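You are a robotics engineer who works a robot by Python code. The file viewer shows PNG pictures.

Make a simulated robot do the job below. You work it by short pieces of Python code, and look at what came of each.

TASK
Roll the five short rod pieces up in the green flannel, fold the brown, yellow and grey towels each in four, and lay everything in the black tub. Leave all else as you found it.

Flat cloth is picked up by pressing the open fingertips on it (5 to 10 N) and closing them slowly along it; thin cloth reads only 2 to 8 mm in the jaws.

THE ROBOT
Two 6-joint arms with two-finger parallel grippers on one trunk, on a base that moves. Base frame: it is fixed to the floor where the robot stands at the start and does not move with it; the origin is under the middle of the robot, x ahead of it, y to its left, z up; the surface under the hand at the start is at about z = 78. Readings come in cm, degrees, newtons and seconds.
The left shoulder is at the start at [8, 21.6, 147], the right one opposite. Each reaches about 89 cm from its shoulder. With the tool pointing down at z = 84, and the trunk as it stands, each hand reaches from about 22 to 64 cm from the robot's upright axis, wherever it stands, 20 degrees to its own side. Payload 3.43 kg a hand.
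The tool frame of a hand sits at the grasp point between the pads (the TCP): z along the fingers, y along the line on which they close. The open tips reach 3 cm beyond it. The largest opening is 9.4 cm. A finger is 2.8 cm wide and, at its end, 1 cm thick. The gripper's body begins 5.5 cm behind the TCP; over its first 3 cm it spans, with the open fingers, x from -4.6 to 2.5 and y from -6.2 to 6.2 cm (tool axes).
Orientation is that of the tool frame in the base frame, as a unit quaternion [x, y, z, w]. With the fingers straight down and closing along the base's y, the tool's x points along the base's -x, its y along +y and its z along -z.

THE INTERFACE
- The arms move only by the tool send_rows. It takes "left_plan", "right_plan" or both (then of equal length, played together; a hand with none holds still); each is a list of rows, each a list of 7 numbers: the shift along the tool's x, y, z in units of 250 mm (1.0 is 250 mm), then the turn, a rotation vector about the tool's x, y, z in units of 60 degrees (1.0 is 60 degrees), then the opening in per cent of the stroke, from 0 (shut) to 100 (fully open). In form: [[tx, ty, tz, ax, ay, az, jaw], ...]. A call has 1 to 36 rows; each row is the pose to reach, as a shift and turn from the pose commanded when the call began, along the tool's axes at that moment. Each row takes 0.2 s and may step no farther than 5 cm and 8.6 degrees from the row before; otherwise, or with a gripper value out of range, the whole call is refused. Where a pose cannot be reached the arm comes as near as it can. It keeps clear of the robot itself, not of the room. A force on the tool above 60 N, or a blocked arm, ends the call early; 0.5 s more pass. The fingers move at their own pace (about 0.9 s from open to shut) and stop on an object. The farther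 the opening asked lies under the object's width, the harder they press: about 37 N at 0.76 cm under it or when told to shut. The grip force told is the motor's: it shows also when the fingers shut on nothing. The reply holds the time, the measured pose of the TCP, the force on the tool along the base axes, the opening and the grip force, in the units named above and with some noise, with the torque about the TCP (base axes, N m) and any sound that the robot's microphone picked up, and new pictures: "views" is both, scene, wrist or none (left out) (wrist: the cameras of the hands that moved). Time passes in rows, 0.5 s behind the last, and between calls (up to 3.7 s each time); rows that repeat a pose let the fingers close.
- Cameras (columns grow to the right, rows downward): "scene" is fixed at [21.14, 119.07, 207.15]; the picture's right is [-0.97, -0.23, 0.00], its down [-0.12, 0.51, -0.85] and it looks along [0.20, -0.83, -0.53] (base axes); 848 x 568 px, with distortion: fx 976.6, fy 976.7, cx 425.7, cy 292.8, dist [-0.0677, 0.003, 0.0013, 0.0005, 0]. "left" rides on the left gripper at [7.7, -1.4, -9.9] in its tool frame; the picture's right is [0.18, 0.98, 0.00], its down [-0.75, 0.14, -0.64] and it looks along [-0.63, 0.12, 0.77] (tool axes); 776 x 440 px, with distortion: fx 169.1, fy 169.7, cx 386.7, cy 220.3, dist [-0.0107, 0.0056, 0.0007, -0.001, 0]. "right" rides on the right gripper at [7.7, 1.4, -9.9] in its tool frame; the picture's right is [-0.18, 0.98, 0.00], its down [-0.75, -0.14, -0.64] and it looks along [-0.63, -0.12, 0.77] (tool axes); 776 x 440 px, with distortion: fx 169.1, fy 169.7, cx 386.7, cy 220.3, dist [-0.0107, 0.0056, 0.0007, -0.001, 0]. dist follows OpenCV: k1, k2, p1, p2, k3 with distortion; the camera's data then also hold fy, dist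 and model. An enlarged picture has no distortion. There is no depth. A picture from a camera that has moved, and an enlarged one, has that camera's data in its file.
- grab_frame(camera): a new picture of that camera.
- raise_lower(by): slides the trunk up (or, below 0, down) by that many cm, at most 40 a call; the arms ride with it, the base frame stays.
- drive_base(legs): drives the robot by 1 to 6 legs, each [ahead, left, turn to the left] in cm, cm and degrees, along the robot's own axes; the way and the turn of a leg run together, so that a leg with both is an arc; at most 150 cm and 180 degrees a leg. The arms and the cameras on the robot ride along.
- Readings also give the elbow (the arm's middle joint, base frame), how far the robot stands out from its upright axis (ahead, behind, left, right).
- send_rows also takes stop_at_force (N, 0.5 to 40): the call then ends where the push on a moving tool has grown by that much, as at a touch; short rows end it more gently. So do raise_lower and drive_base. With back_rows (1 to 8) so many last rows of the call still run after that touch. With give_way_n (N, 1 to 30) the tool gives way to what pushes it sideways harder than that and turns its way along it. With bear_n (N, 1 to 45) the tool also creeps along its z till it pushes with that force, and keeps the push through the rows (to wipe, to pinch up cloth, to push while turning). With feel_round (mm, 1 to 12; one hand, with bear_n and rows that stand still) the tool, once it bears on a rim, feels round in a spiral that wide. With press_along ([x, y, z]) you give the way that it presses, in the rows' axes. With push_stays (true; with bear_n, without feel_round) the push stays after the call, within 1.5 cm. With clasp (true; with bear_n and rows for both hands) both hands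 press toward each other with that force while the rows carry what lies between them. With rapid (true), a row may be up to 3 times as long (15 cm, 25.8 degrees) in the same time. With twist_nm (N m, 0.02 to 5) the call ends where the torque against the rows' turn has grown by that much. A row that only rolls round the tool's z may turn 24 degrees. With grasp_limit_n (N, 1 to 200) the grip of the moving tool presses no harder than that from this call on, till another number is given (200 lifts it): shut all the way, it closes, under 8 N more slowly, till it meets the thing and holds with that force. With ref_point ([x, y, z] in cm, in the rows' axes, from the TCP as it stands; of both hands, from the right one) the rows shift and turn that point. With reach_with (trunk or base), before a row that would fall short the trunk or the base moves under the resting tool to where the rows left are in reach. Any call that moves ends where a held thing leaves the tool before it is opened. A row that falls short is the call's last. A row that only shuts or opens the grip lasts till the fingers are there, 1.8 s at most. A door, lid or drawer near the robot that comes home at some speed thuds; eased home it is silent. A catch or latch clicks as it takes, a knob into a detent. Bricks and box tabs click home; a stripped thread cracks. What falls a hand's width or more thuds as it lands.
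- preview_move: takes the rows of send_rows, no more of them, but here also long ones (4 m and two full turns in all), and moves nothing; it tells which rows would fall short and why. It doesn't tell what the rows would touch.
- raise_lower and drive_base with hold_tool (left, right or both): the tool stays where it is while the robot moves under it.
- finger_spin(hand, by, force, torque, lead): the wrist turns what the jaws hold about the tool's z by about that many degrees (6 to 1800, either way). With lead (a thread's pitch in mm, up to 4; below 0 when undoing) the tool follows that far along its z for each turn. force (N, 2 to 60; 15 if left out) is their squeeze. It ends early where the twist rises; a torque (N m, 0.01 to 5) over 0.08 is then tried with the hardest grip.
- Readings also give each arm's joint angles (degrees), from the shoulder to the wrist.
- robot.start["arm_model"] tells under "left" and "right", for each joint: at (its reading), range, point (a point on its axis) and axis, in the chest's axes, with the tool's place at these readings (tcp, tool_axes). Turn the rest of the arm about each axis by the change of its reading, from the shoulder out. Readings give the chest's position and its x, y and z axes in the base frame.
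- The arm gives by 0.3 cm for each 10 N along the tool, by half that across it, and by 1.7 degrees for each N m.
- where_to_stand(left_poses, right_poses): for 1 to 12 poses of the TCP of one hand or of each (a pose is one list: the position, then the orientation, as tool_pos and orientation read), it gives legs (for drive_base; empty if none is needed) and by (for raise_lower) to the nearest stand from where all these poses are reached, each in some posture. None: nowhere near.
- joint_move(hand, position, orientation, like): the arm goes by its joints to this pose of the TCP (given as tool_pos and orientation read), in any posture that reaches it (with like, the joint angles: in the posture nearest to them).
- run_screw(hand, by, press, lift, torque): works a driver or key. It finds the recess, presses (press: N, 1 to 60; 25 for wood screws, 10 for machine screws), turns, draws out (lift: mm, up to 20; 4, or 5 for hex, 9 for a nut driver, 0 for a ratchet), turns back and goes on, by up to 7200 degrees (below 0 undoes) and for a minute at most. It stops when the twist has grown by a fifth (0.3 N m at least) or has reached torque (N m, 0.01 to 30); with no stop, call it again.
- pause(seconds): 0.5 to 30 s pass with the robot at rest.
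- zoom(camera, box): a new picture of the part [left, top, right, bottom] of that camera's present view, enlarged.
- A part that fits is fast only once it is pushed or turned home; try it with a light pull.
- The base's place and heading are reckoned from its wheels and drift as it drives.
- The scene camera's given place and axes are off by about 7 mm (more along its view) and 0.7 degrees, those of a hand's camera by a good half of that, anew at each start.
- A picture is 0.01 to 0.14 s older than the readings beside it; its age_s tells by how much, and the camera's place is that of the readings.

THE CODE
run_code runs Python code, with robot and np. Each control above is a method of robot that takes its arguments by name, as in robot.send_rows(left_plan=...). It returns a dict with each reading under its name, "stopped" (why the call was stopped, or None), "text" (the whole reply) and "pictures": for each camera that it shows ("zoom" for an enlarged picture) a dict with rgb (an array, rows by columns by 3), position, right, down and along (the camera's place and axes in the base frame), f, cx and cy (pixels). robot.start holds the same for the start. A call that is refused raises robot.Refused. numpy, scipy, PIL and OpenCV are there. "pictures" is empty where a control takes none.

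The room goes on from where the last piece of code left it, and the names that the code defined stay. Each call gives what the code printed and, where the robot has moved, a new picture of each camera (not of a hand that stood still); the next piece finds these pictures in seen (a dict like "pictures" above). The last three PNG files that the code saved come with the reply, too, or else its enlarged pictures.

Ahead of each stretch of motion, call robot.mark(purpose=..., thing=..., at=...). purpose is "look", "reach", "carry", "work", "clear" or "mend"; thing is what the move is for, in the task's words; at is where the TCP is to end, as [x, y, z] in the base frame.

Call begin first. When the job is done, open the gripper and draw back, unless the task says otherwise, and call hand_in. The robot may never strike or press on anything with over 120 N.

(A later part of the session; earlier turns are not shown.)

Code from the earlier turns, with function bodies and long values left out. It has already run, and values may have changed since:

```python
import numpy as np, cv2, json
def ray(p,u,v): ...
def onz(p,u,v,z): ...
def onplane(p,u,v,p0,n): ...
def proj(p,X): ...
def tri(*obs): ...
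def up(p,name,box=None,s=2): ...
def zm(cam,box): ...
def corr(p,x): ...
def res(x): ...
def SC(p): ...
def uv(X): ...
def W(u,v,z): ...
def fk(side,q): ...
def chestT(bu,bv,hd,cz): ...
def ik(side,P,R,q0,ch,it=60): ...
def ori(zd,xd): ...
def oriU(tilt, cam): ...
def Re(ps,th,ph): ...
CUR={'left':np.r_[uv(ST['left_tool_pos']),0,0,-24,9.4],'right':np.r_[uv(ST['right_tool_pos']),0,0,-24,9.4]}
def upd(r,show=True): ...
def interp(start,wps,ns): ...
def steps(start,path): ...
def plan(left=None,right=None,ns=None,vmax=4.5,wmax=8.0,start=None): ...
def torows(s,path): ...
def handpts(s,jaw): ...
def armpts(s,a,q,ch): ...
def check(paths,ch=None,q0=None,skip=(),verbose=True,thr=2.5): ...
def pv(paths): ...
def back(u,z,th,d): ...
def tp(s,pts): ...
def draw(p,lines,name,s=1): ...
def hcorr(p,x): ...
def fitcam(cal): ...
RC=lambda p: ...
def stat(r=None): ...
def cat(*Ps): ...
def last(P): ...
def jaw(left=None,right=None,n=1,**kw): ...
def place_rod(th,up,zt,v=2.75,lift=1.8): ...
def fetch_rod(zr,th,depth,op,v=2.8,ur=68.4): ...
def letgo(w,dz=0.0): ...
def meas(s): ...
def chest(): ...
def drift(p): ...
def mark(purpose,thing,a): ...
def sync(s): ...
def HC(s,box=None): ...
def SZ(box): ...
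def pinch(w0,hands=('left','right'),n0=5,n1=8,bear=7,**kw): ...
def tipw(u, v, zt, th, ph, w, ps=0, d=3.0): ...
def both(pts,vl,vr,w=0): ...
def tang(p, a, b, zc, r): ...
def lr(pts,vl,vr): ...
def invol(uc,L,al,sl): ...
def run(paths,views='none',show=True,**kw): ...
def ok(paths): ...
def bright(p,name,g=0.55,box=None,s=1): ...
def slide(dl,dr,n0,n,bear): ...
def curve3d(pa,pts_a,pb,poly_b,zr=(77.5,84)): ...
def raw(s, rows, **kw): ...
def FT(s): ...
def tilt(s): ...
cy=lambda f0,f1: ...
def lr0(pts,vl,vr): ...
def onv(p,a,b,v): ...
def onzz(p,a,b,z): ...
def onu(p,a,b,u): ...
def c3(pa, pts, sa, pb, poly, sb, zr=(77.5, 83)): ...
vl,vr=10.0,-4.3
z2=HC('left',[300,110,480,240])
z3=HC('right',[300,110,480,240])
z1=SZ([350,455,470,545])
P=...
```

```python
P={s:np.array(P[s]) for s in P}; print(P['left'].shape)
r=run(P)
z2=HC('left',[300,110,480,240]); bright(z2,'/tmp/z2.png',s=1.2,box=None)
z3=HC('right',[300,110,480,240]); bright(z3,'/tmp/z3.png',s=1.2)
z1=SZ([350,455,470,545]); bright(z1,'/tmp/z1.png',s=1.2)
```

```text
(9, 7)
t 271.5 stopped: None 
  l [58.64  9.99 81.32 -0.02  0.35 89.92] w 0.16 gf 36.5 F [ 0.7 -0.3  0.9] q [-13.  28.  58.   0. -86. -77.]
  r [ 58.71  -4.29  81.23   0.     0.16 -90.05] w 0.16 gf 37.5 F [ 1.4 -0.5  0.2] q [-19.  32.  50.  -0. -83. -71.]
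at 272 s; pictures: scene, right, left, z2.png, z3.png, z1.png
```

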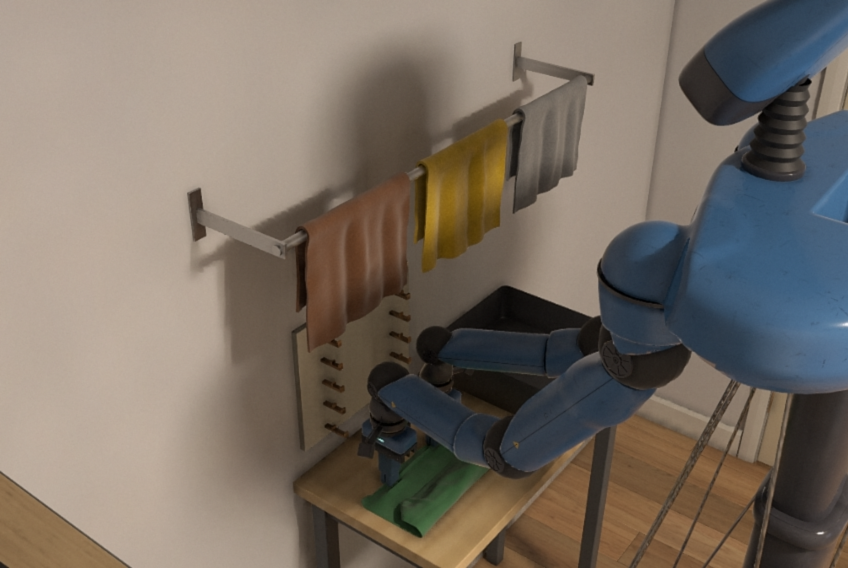

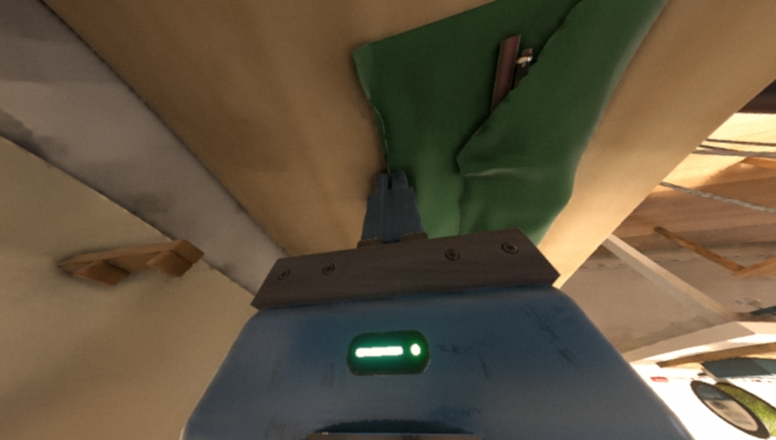

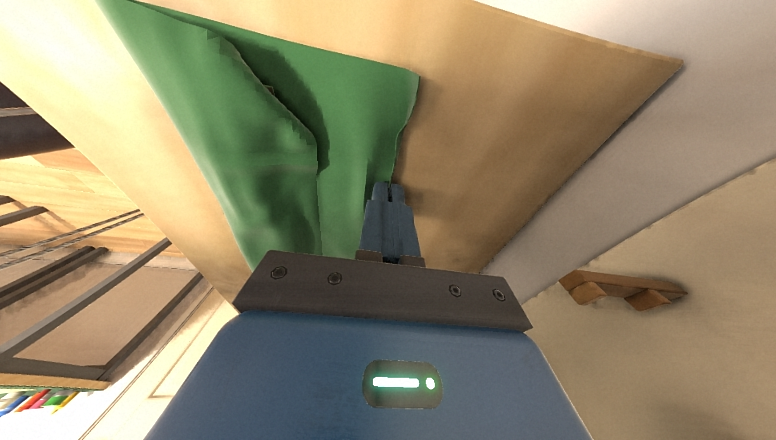

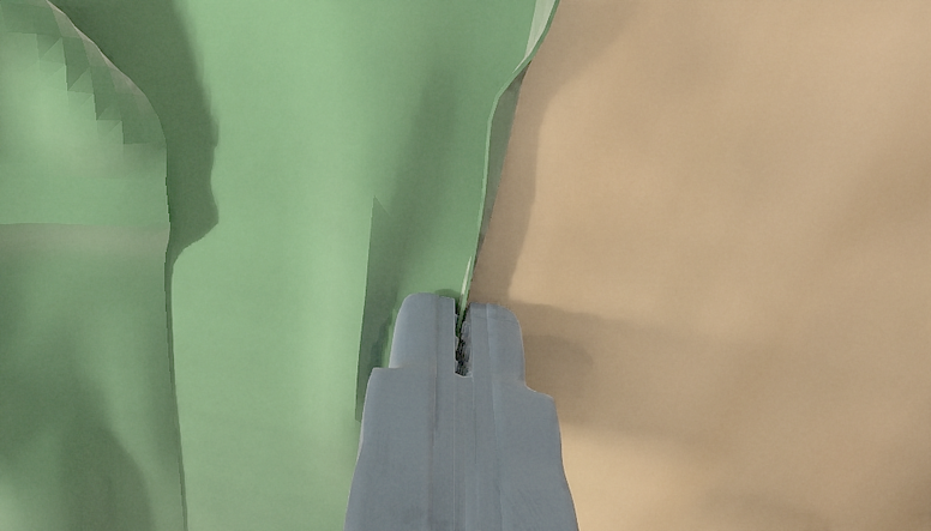

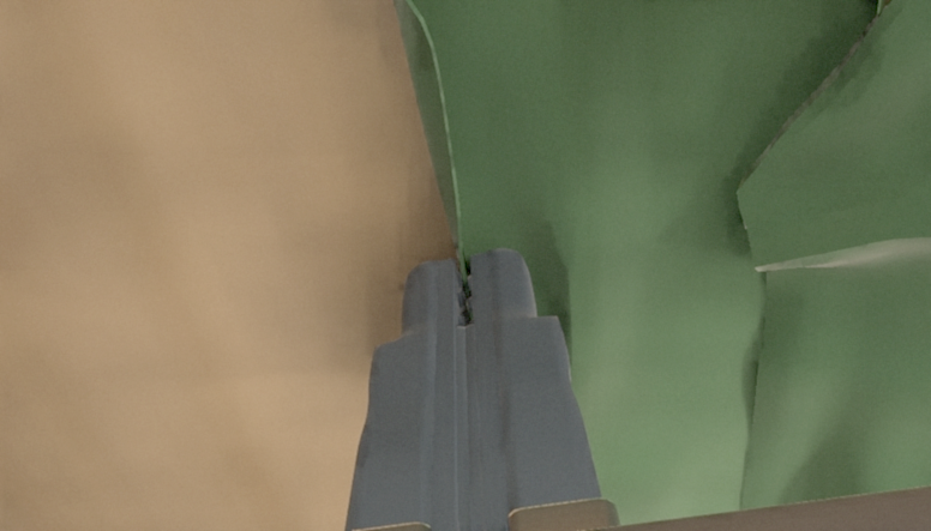

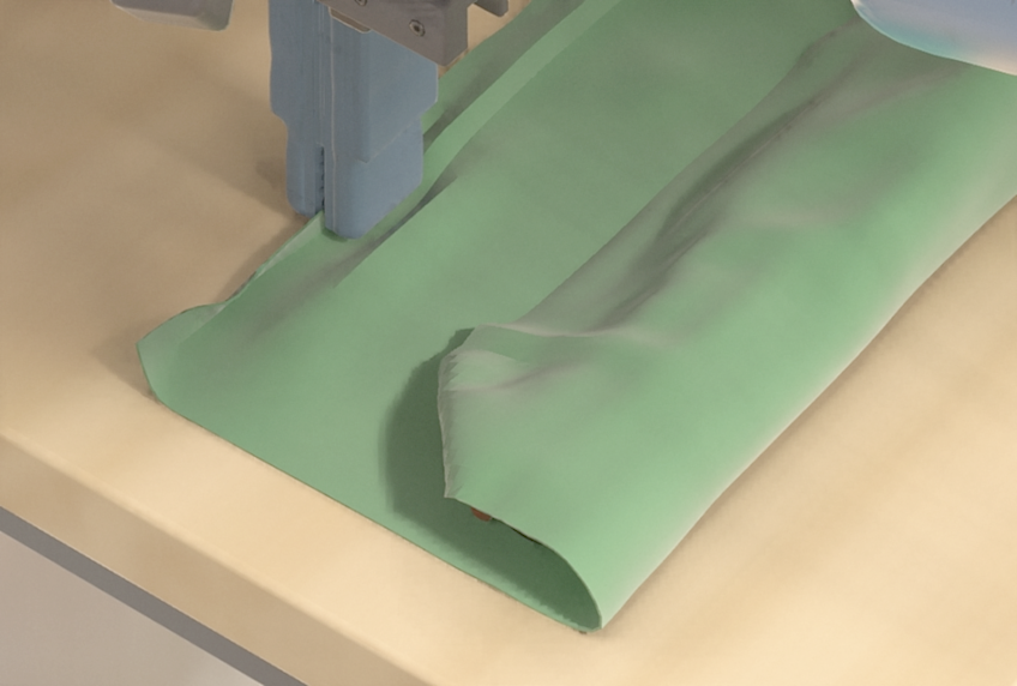

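```python
[sync(s) for s in ('left','right')] if sync.__code__.co_argcount else sync()
CUR['left'][6]=0; CUR['right'][6]=0
pts=[(58.5,58.5,80.3,0,0),(57.3,57.3,82.9,2,0),(54.9,54.9,85.7,5,0),(52.3,52.3,87.6,10,0)]
D=lr(pts,vl,vr)
P=plan(**D,ns=[2,3,4,4]); check(P)
mark('work','green flannel',D['left'][-1][:3])
r=run(P)
z2=HC('left'); bright(z2,'/tmp/z2.png',s=1.5,box=None)
z3=HC('right'); bright(z3,'/tmp/z3.png',s=1.5)
z1=SZ([370,465,470,545]); bright(z1,'/tmp/z1.png',s=1.2)
```

```text
left 13 rows; ik err 0.01 @ 0 qmin [ -16.   11.   60.   -3. -101.  -77.] qmax [-13.  28.  99.  -0. -87. -75.] dq 4.0 {'table': (1.1, 0, 37), 'pegL': (1.8, 0, 24)}
right 13 rows; ik err 0.0 @ 12 qmin [ -23.   14.   53.   -4. -100.  -71.] qmax [-19.  32.  95.   0. -84. -68.] dq 4.0 {'table': (1.0, 0, 1), 'pegR': (1.8, 0, 54)}
 arm gap 5.1 @ 0
t 274.4 stopped: None 
  l [51.82 10.02 90.59 -0.52  9.74 89.74] w 0.16 gf 37.6 F [-0.2 -1.4  1.3] q [ -16.   11.   99.   -3. -101.  -75.]
  r [ 51.75  -4.32  90.62  -0.61   9.84 -90.76] w 0.16 gf 36.8 F [-0.5 -1.3 -0.2] q [ -24.   14.   95.   -4. -100.  -68.]
at 275 s; pictures: scene, right, left, z2.png, z3.png, z1.png
```

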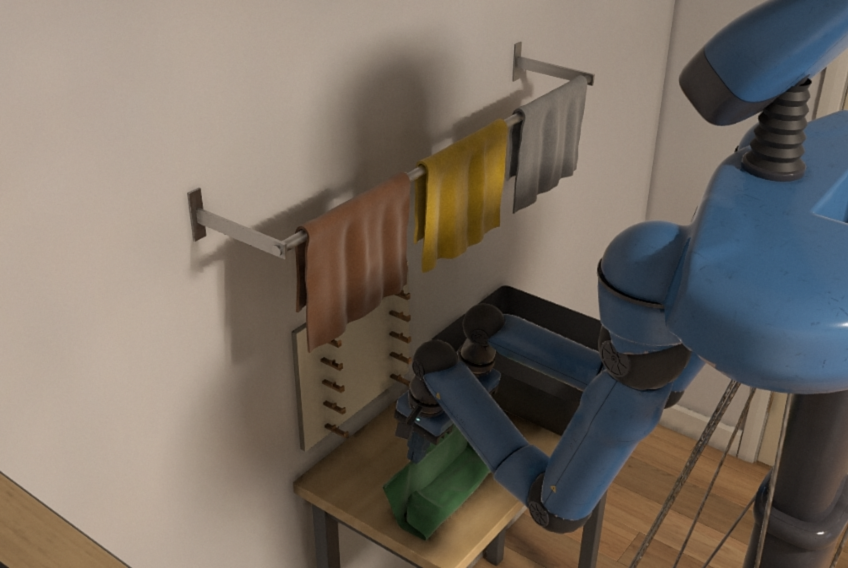

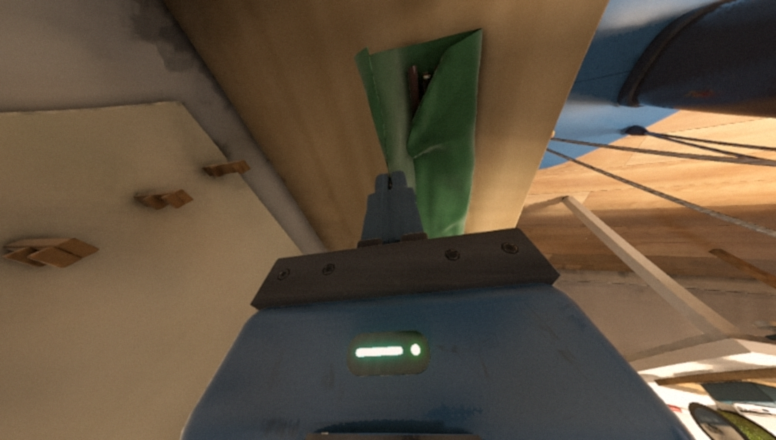

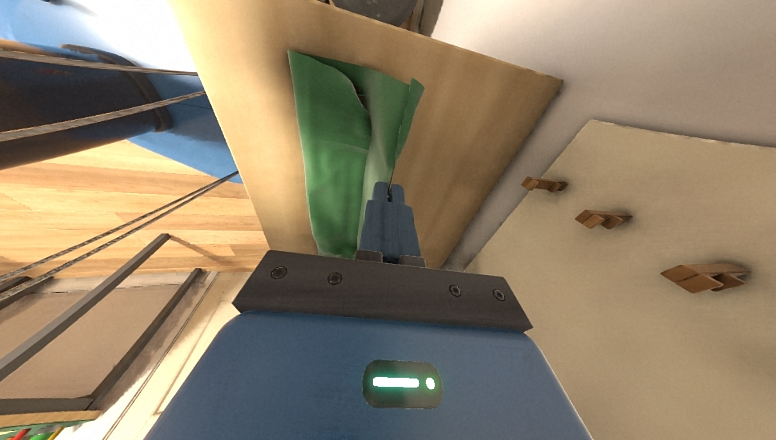

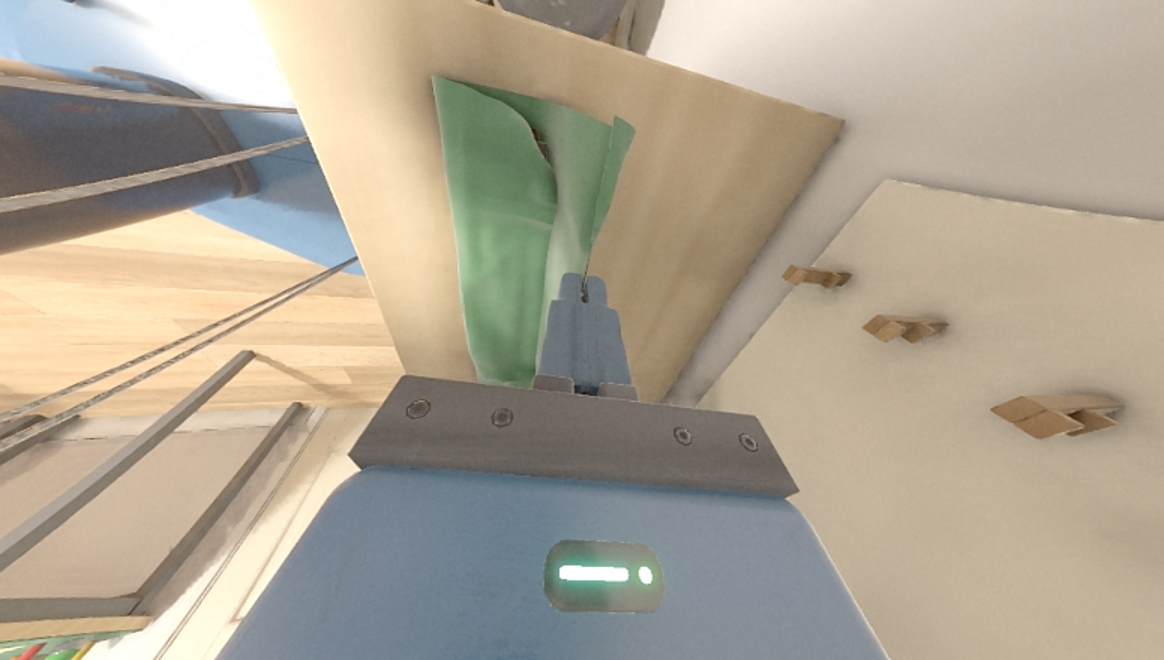

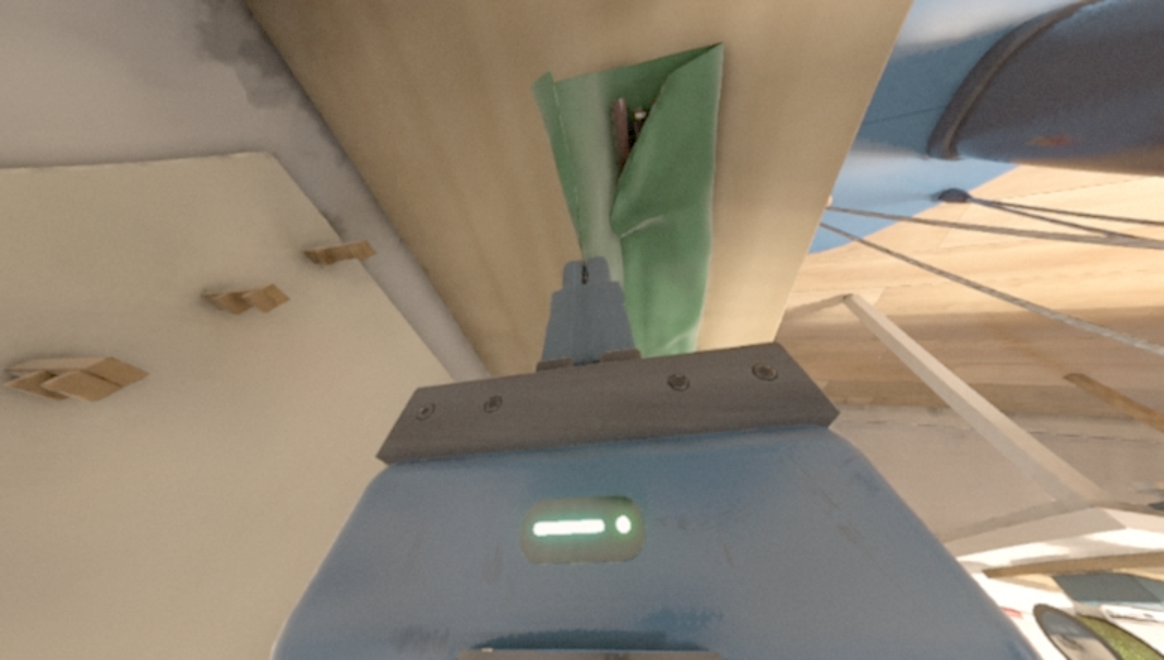

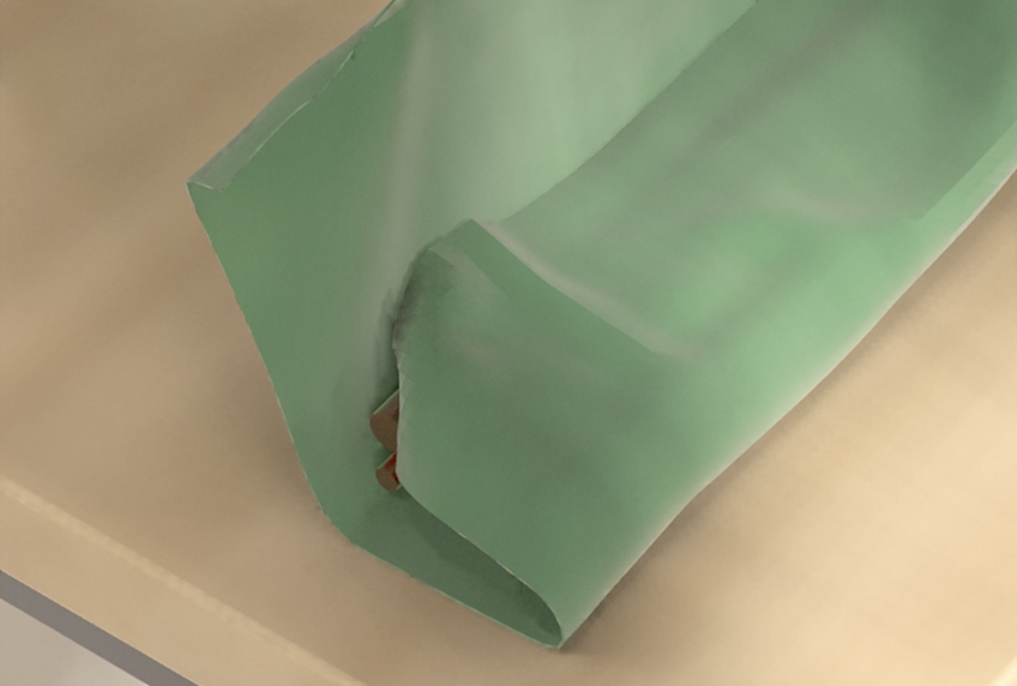

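```python
A=HC('left',[270,30,430,260]); bright(A,'/tmp/a.png',s=2)
B=HC('right',[340,20,500,250]); bright(B,'/tmp/b.png',s=2)
print(A['rgb'].shape)
print('near', [np.round(onzz(z1,a/1.2,b/1.2,78.6),1) for a,b in [(560,645),(700,490),(850,350),(1010,175)]])
print('near L',[np.round(onzz(z2,a/1.5,b/1.5,79),1) for a,b in [(433,78),(445,180),(460,290),(470,355)]])
print('near R',[np.round(onzz(z3,a/1.5,b/1.5,79),1) for a,b in [(723,45),(714,180),(708,280),(696,350)]])
print('pleatL',np.round(uv(tri((z1,470/1.2,220/1.2),(z2,553/1.5,222/1.5))[0]),2))
for nm,(a,b) in dict(r4=(386,430),r1=(387,477)).items():
    print(nm,np.round(onv(z1,a/1.2,b/1.2,16.4),2))
print('bottom edge',[np.round(onzz(z1,a/1.2,b/1.2,78.15),1) for a,b in [(350,541),(450,595),(558,647)]])
```

```text
(443, 776, 3)
near [array([43.8, 18.4, 78.6]), array([44.1, 13. , 78.6]), array([43.9,  7.7, 78.6]), array([44.3,  1.1, 78.6])]
near L [array([43.8, 18. , 79. ]), array([43.7, 13. , 79. ]), array([43.7,  4.1, 79. ]), array([43.8, -4.3, 79. ])]
near R [array([ 44.9, -12.8,  79. ]), array([44.5, -6.4, 79. ]), array([43.9,  1.5, 79. ]), array([44. , 10.3, 79. ])]
pleatL [51.06 11.93 81.46]
r4 [49.89 16.4  79.46]
r1 [49.87 16.4  78.1 ]
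bottom edge [array([49.3, 18.4, 78.2]), array([46.7, 18.3, 78.2]), array([44. , 18.1, 78.2])]
at 275 s; pictures: a.png, b.png
```

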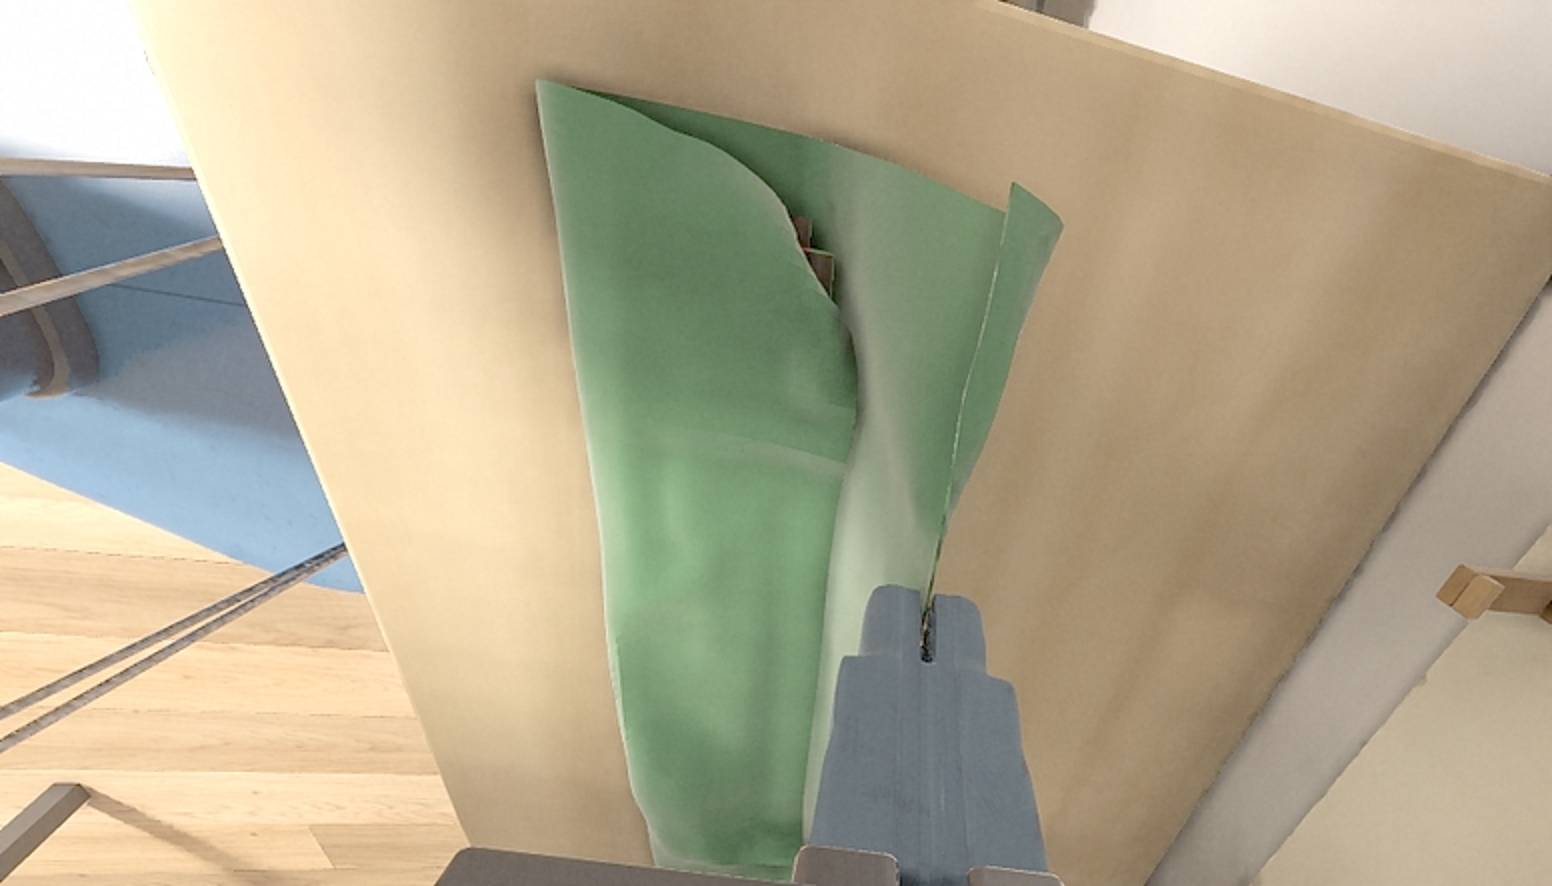

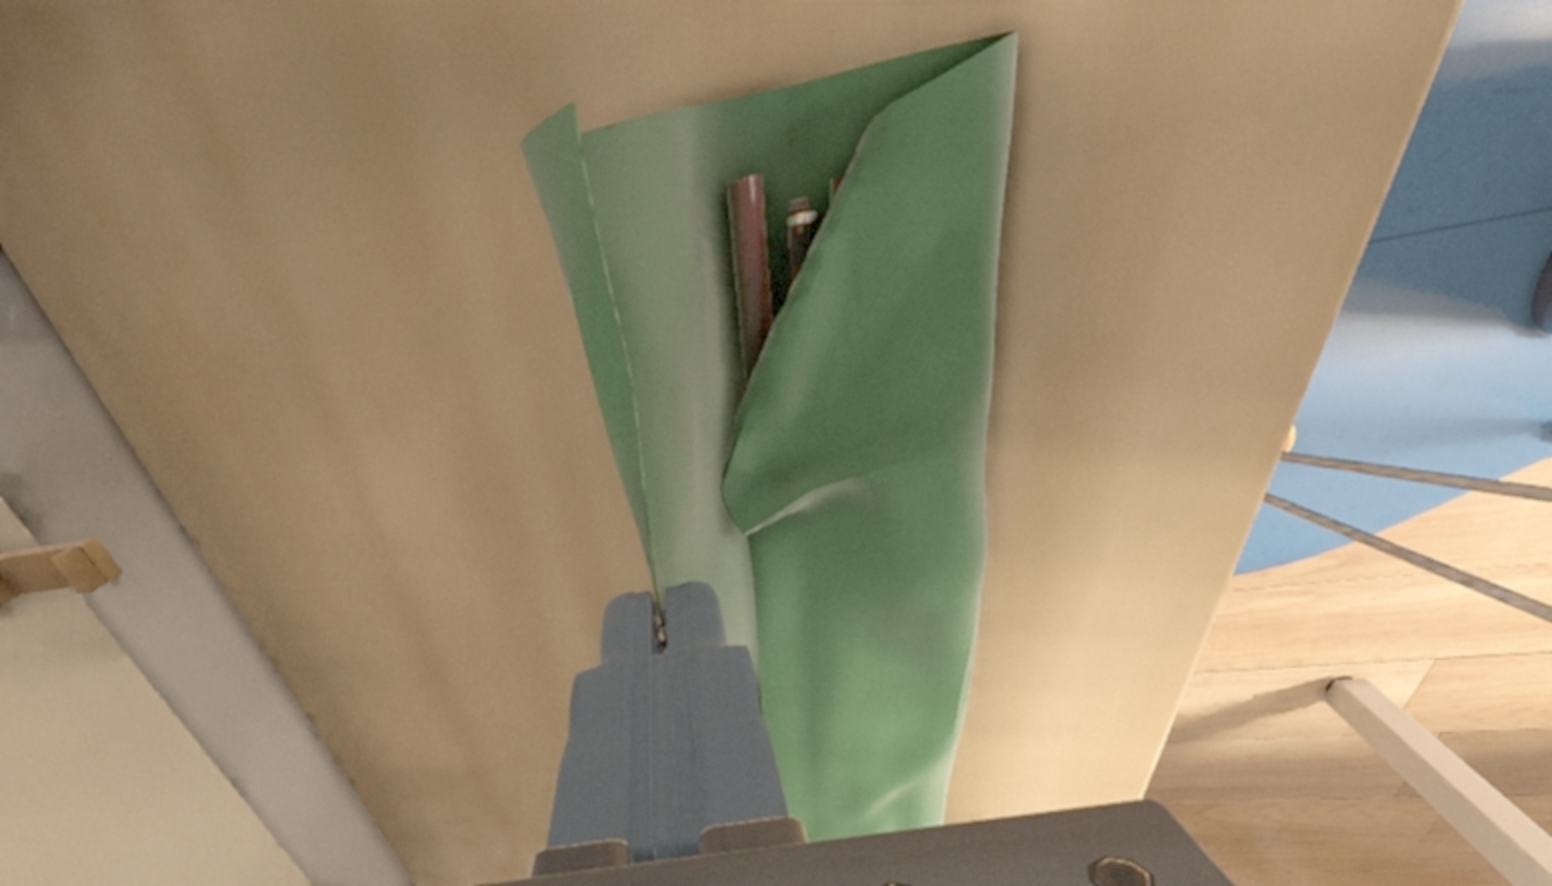

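```python
pts=[(54.2,54.2,87.3,8,0),(55.6,55.6,87.8,6,0)]
D=lr(pts,vl,vr)
P=plan(**D,ns=[3,5]); check(P)
mark('work','green flannel',D['left'][-1][:3])
r=run(P)
def look3():
    global A,B,z1
    A=HC('left',[250,20,450,260]); bright(A,'/tmp/a.png',s=1.6)
    B=HC('right',[330,10,530,250]); bright(B,'/tmp/b.png',s=1.6)
    z1=SZ([370,465,470,545]); bright(z1,'/tmp/z1.png',s=1.2)
look3()
```

```text
left 8 rows; ik err 0.01 @ 4 qmin [ -16.   12.   89.   -3. -102.  -76.] qmax [ -14.   19.   98.   -2. -101.  -75.] dq 2.0 {}
right 8 rows; ik err 0.01 @ 3 qmin [ -23.   15.   84.   -4. -101.  -70.] qmax [ -21.   22.   93.   -2. -100.  -68.] dq 3.0 {}
 arm gap 5.1 @ 2
t 276.4 stopped: None 
  l [55.28 10.09 90.78  0.74  6.42 90.63] w 0.16 gf 37.2 F [-0.6 -1.6  1.3] q [ -14.   18.   90.   -2. -102.  -76.]
  r [ 55.33  -4.29  90.78   1.12   6.23 -88.98] w 0.16 gf 37.2 F [ 0.2 -0.   0.5] q [ -21.   22.   85.   -2. -100.  -70.]
at 277 s; pictures: scene, right, left, a.png, b.png, z1.png
```

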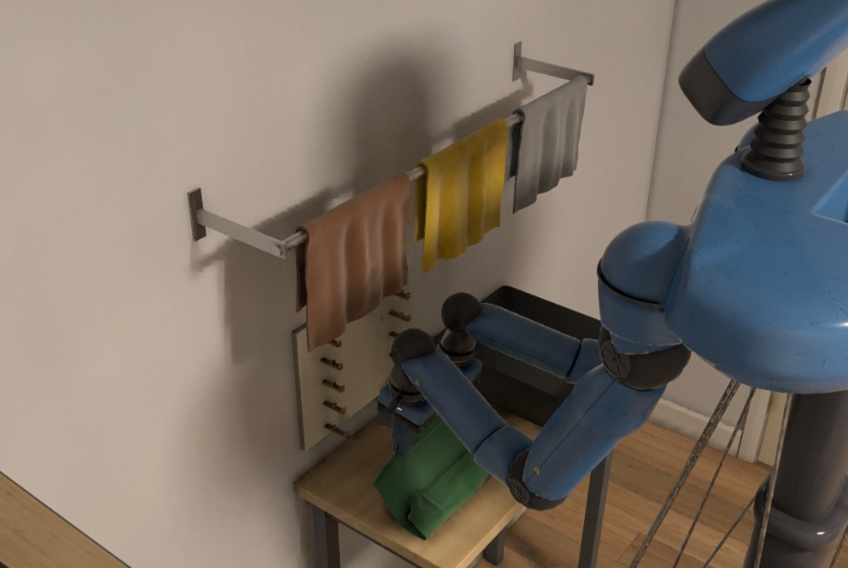

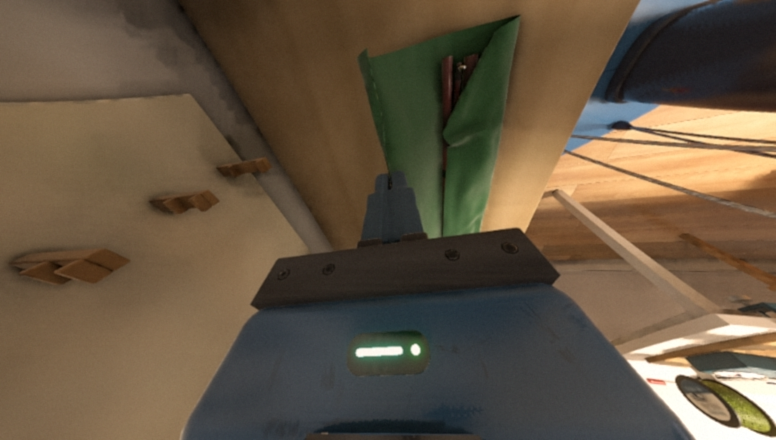

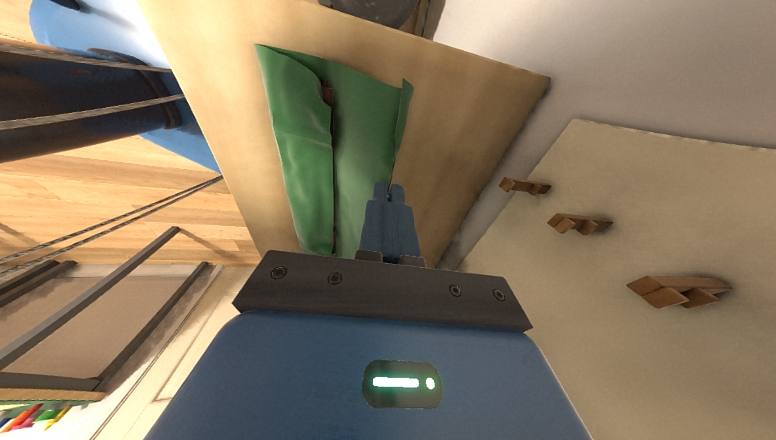

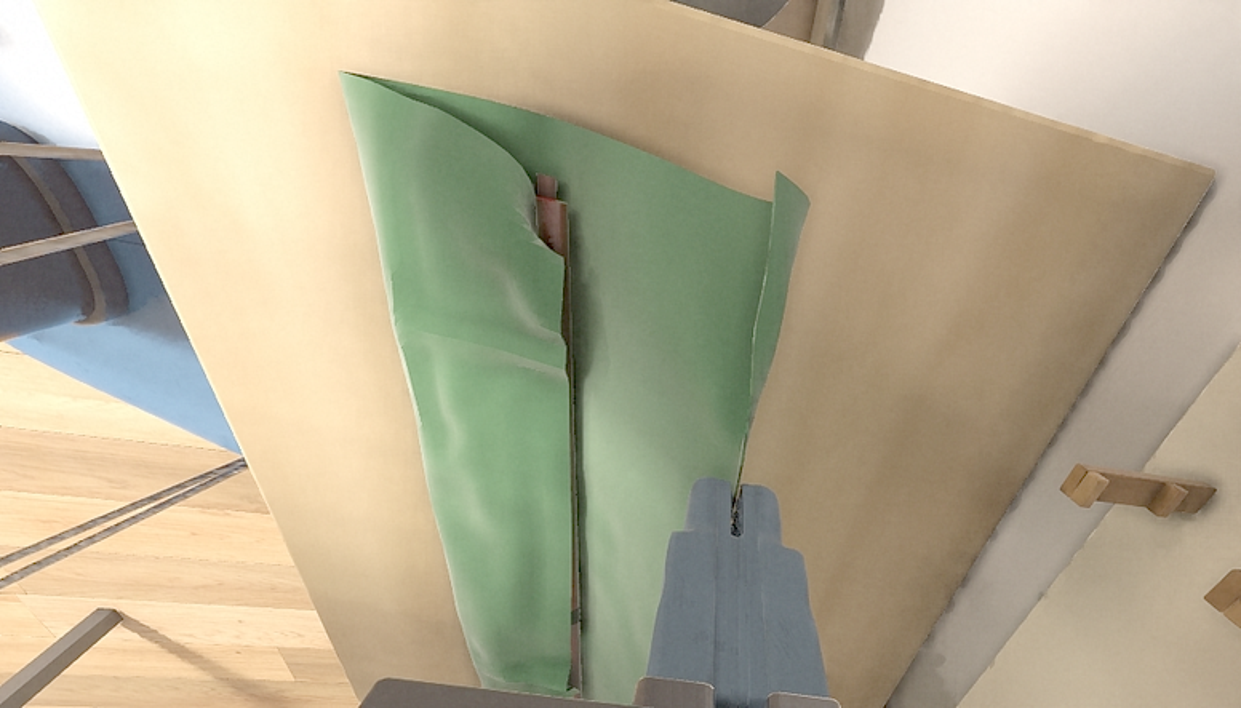

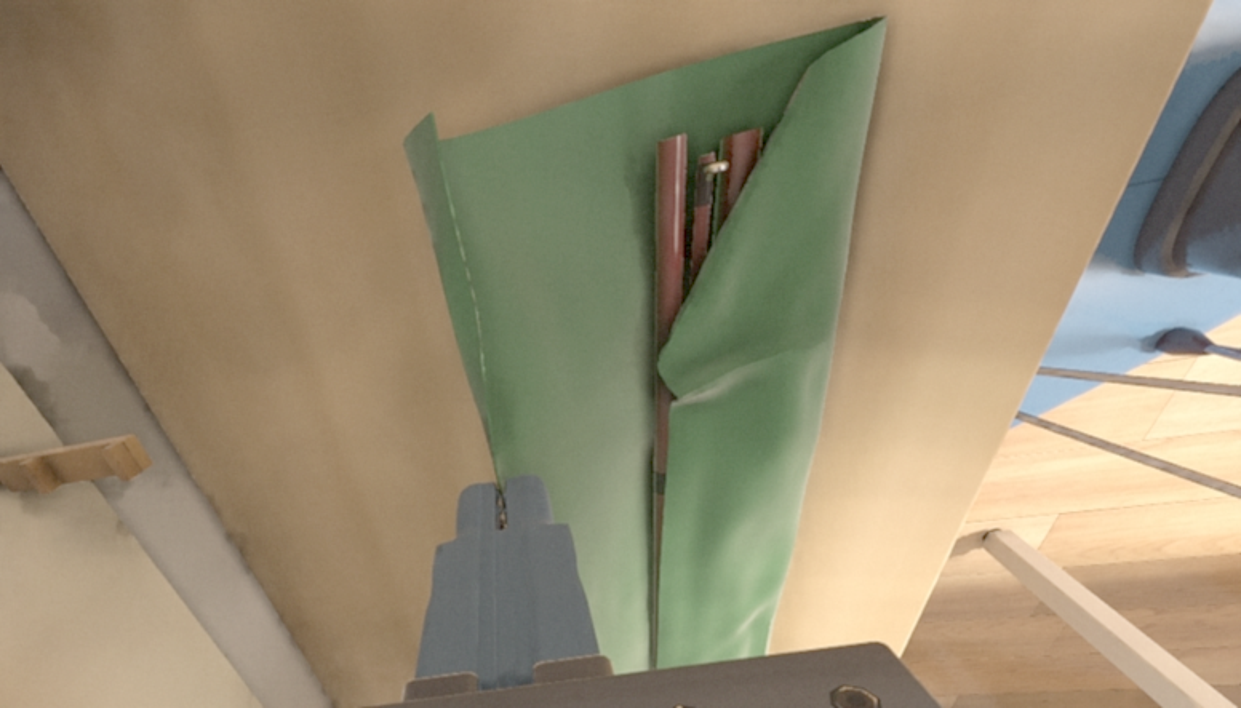

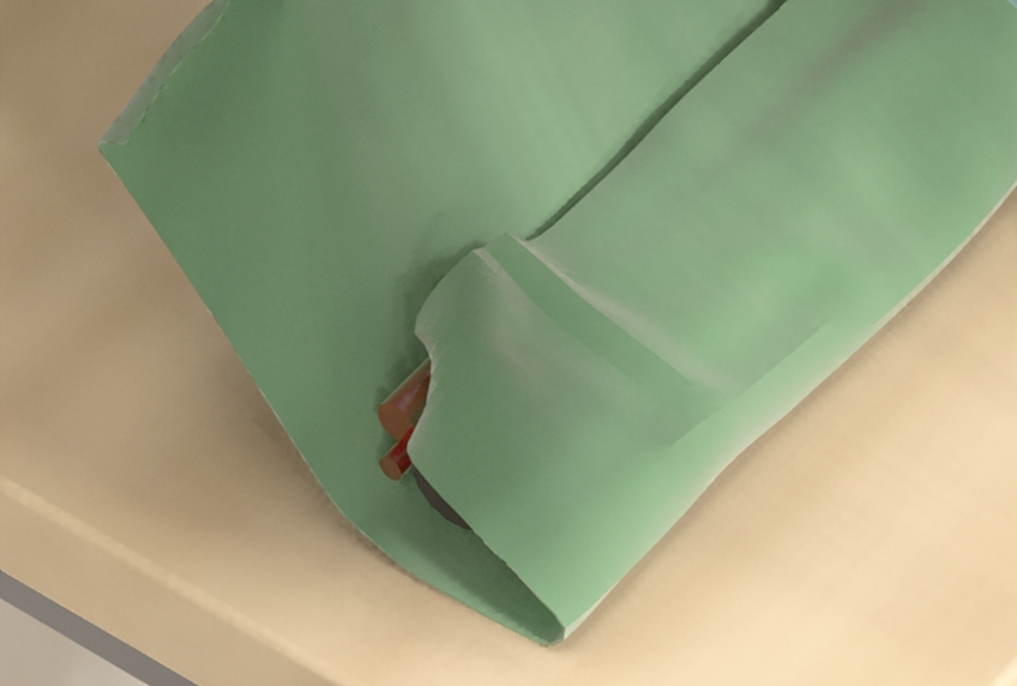

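```python
print('near', [np.round(onzz(z1,a/1.2,b/1.2,78.5),1) for a,b in [(562,640),(720,470),(860,345),(1010,195)]])
print('near L',[np.round(onzz(A,a/1.6,b/1.6,79),1) for a,b in [(341,72),(375,200),(397,330),(425,480),(470,660)]])
print('near R',[np.round(onzz(B,a/1.6,b/1.6,79),1) for a,b in [(885,18),(860,180),(835,330),(800,530),(770,640)]])
for o in c3(z1,[(510,235),(550,275),(600,320),(650,360),(690,390)],1.2,A,[(566,376),(520,364),(470,350),(430,340),(400,335)],1.6): print(o)
for o in c3(z1,[(408,452),(440,495),(480,540),(520,585),(560,622)],1.2,A,[(536,200),(520,165),(480,135),(440,110),(390,90),(343,72)],1.6): print('end',o)
print('r4',np.round(uv(tri((z1,393/1.2,422/1.2),(A,552/1.6,203/1.6))[0]),2),'r1',np.round(uv(tri((z1,391/1.2,467/1.2),(A,546/1.6,178/1.6))[0]),2))
print('R rods',[np.round(onzz(B,a/1.6,b/1.6,79),1) for a,b in [(673,138),(708,155),(742,133)]])
C=SZ([400,505,445,540]); bright(C,'/tmp/c.png',g=0.4,s=1.2)
```

```text
near [array([43.9, 18.2, 78.5]), array([44.1, 12.2, 78.5]), array([43.9,  7.4, 78.5]), array([44. ,  1.5, 78.5])]
near L [array([43.8, 18.1, 79. ]), array([44. , 15.2, 79. ]), array([43.8, 11.3, 79. ]), array([43.6,  5.1, 79. ]), array([43.9, -6.9, 79. ])]
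near R [array([ 44.9, -13. ,  79. ]), array([44.6, -9.6, 79. ]), array([44.4, -5.5, 79. ]), array([43.9,  2.9, 79. ]), array([44.1, 10. , 79. ])]
(array([50.27, 11.58, 81.22]), np.float64(4.7))
(array([49.65, 10.95, 79.93]), np.float64(0.1))
(array([48.34, 10.88, 79.33]), np.float64(0.1))
(array([46.92, 10.97, 79.06]), np.float64(0.1))
(array([45.8 , 11.04, 78.91]), np.float64(0.0))
end (array([48.8 , 17.04, 79.99]), np.float64(2.4))
end (array([47.67, 17.4 , 79.72]), np.float64(0.1))
end (array([46.29, 17.81, 79.6 ]), np.float64(0.1))
end (array([45.14, 17.94, 79.12]), np.float64(0.0))
end (array([43.99, 18.07, 78.88]), np.float64(0.2))
r4 [49.66 16.27 79.77] r1 [49.36 16.79 79.04]
R rods [array([ 50.2, -11.7,  79. ]), array([ 49.2, -11.1,  79. ]), array([ 48.2, -11.4,  79. ])]
at 277 s; pictures: c.png
```

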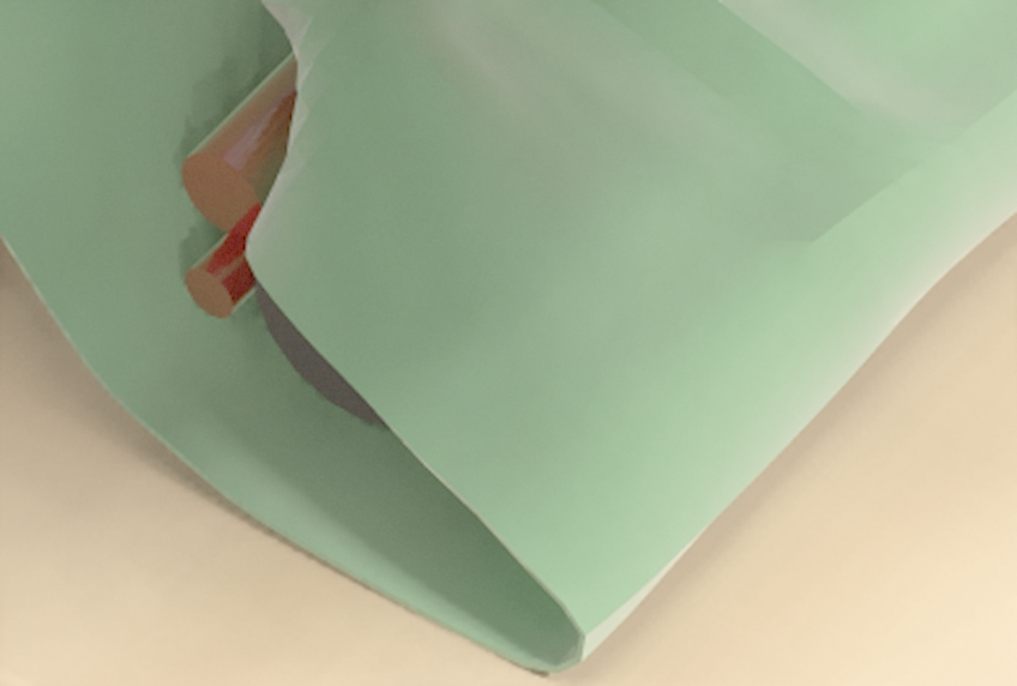

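```python
pts=[(53.5,53.5,88.5,10,0),(50.3,50.3,88.9,18,0),(45.7,45.7,87.7,30,0),(42.5,42.5,84.6,42,0),(41.4,41.4,81.9,45,0),(41.4,41.4,79.6,45,0)]
D=lr(pts,vl,vr)
P=plan(**D,ns=[2,3,4,4,3,3]); check(P); print(ok(P))
```

```text
left 19 rows; ik err 0.0 @ 18 qmin [ -34.  -24.   93.  -32. -102.  -76.] qmax [-15.  17. 119.  -2. -49. -42.] dq 6.0 {'table': (0.9, 18, 31)}
right 19 rows; ik err 0.0 @ 18 qmin [ -46.  -18.   88.  -37. -101.  -69.] qmax [-22.  20. 115.  -3. -57. -32.] dq 5.0 {'table': (0.9, 18, 1)}
 arm gap 5.1 @ 1
True
at 277 s; pictures: scene
```

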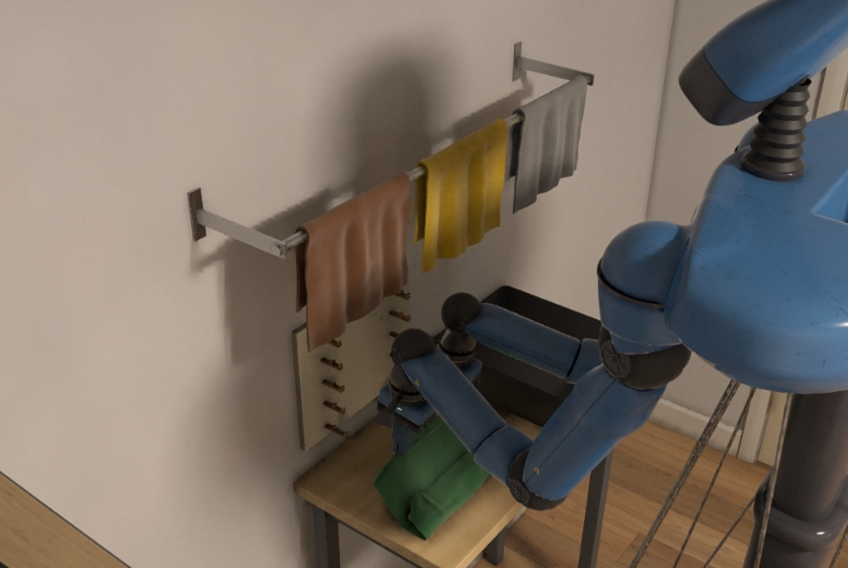

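```python
mark('work','green flannel',D['left'][-1][:3])
r=run({s:P[s][:9] for s in P})
A=HC('left',[290,20,520,260]); bright(A,'/tmp/a.png',s=1.6)
B=HC('right',[260,10,490,250]); bright(B,'/tmp/b.png',s=1.6)
z1=SZ([380,465,480,545]); bright(z1,'/tmp/z1.png',s=1.2,g=0.45)
```

```text
t 278.9 stopped: None 
  l [44.12  9.97 90.44 -0.43 29.64 89.67] w 0.16 gf 37.1 F [-1.1 -0.6  0.5] q [-24. -10. 119. -12. -81. -67.]
  r [ 44.09  -4.22  90.33  -0.71  29.99 -90.35] w 0.16 gf 37.8 F [2.2 1.1 1. ] q [-34.  -6. 114. -17. -83. -57.]
at 280 s; pictures: scene, right, left, a.png, b.png, z1.png
```

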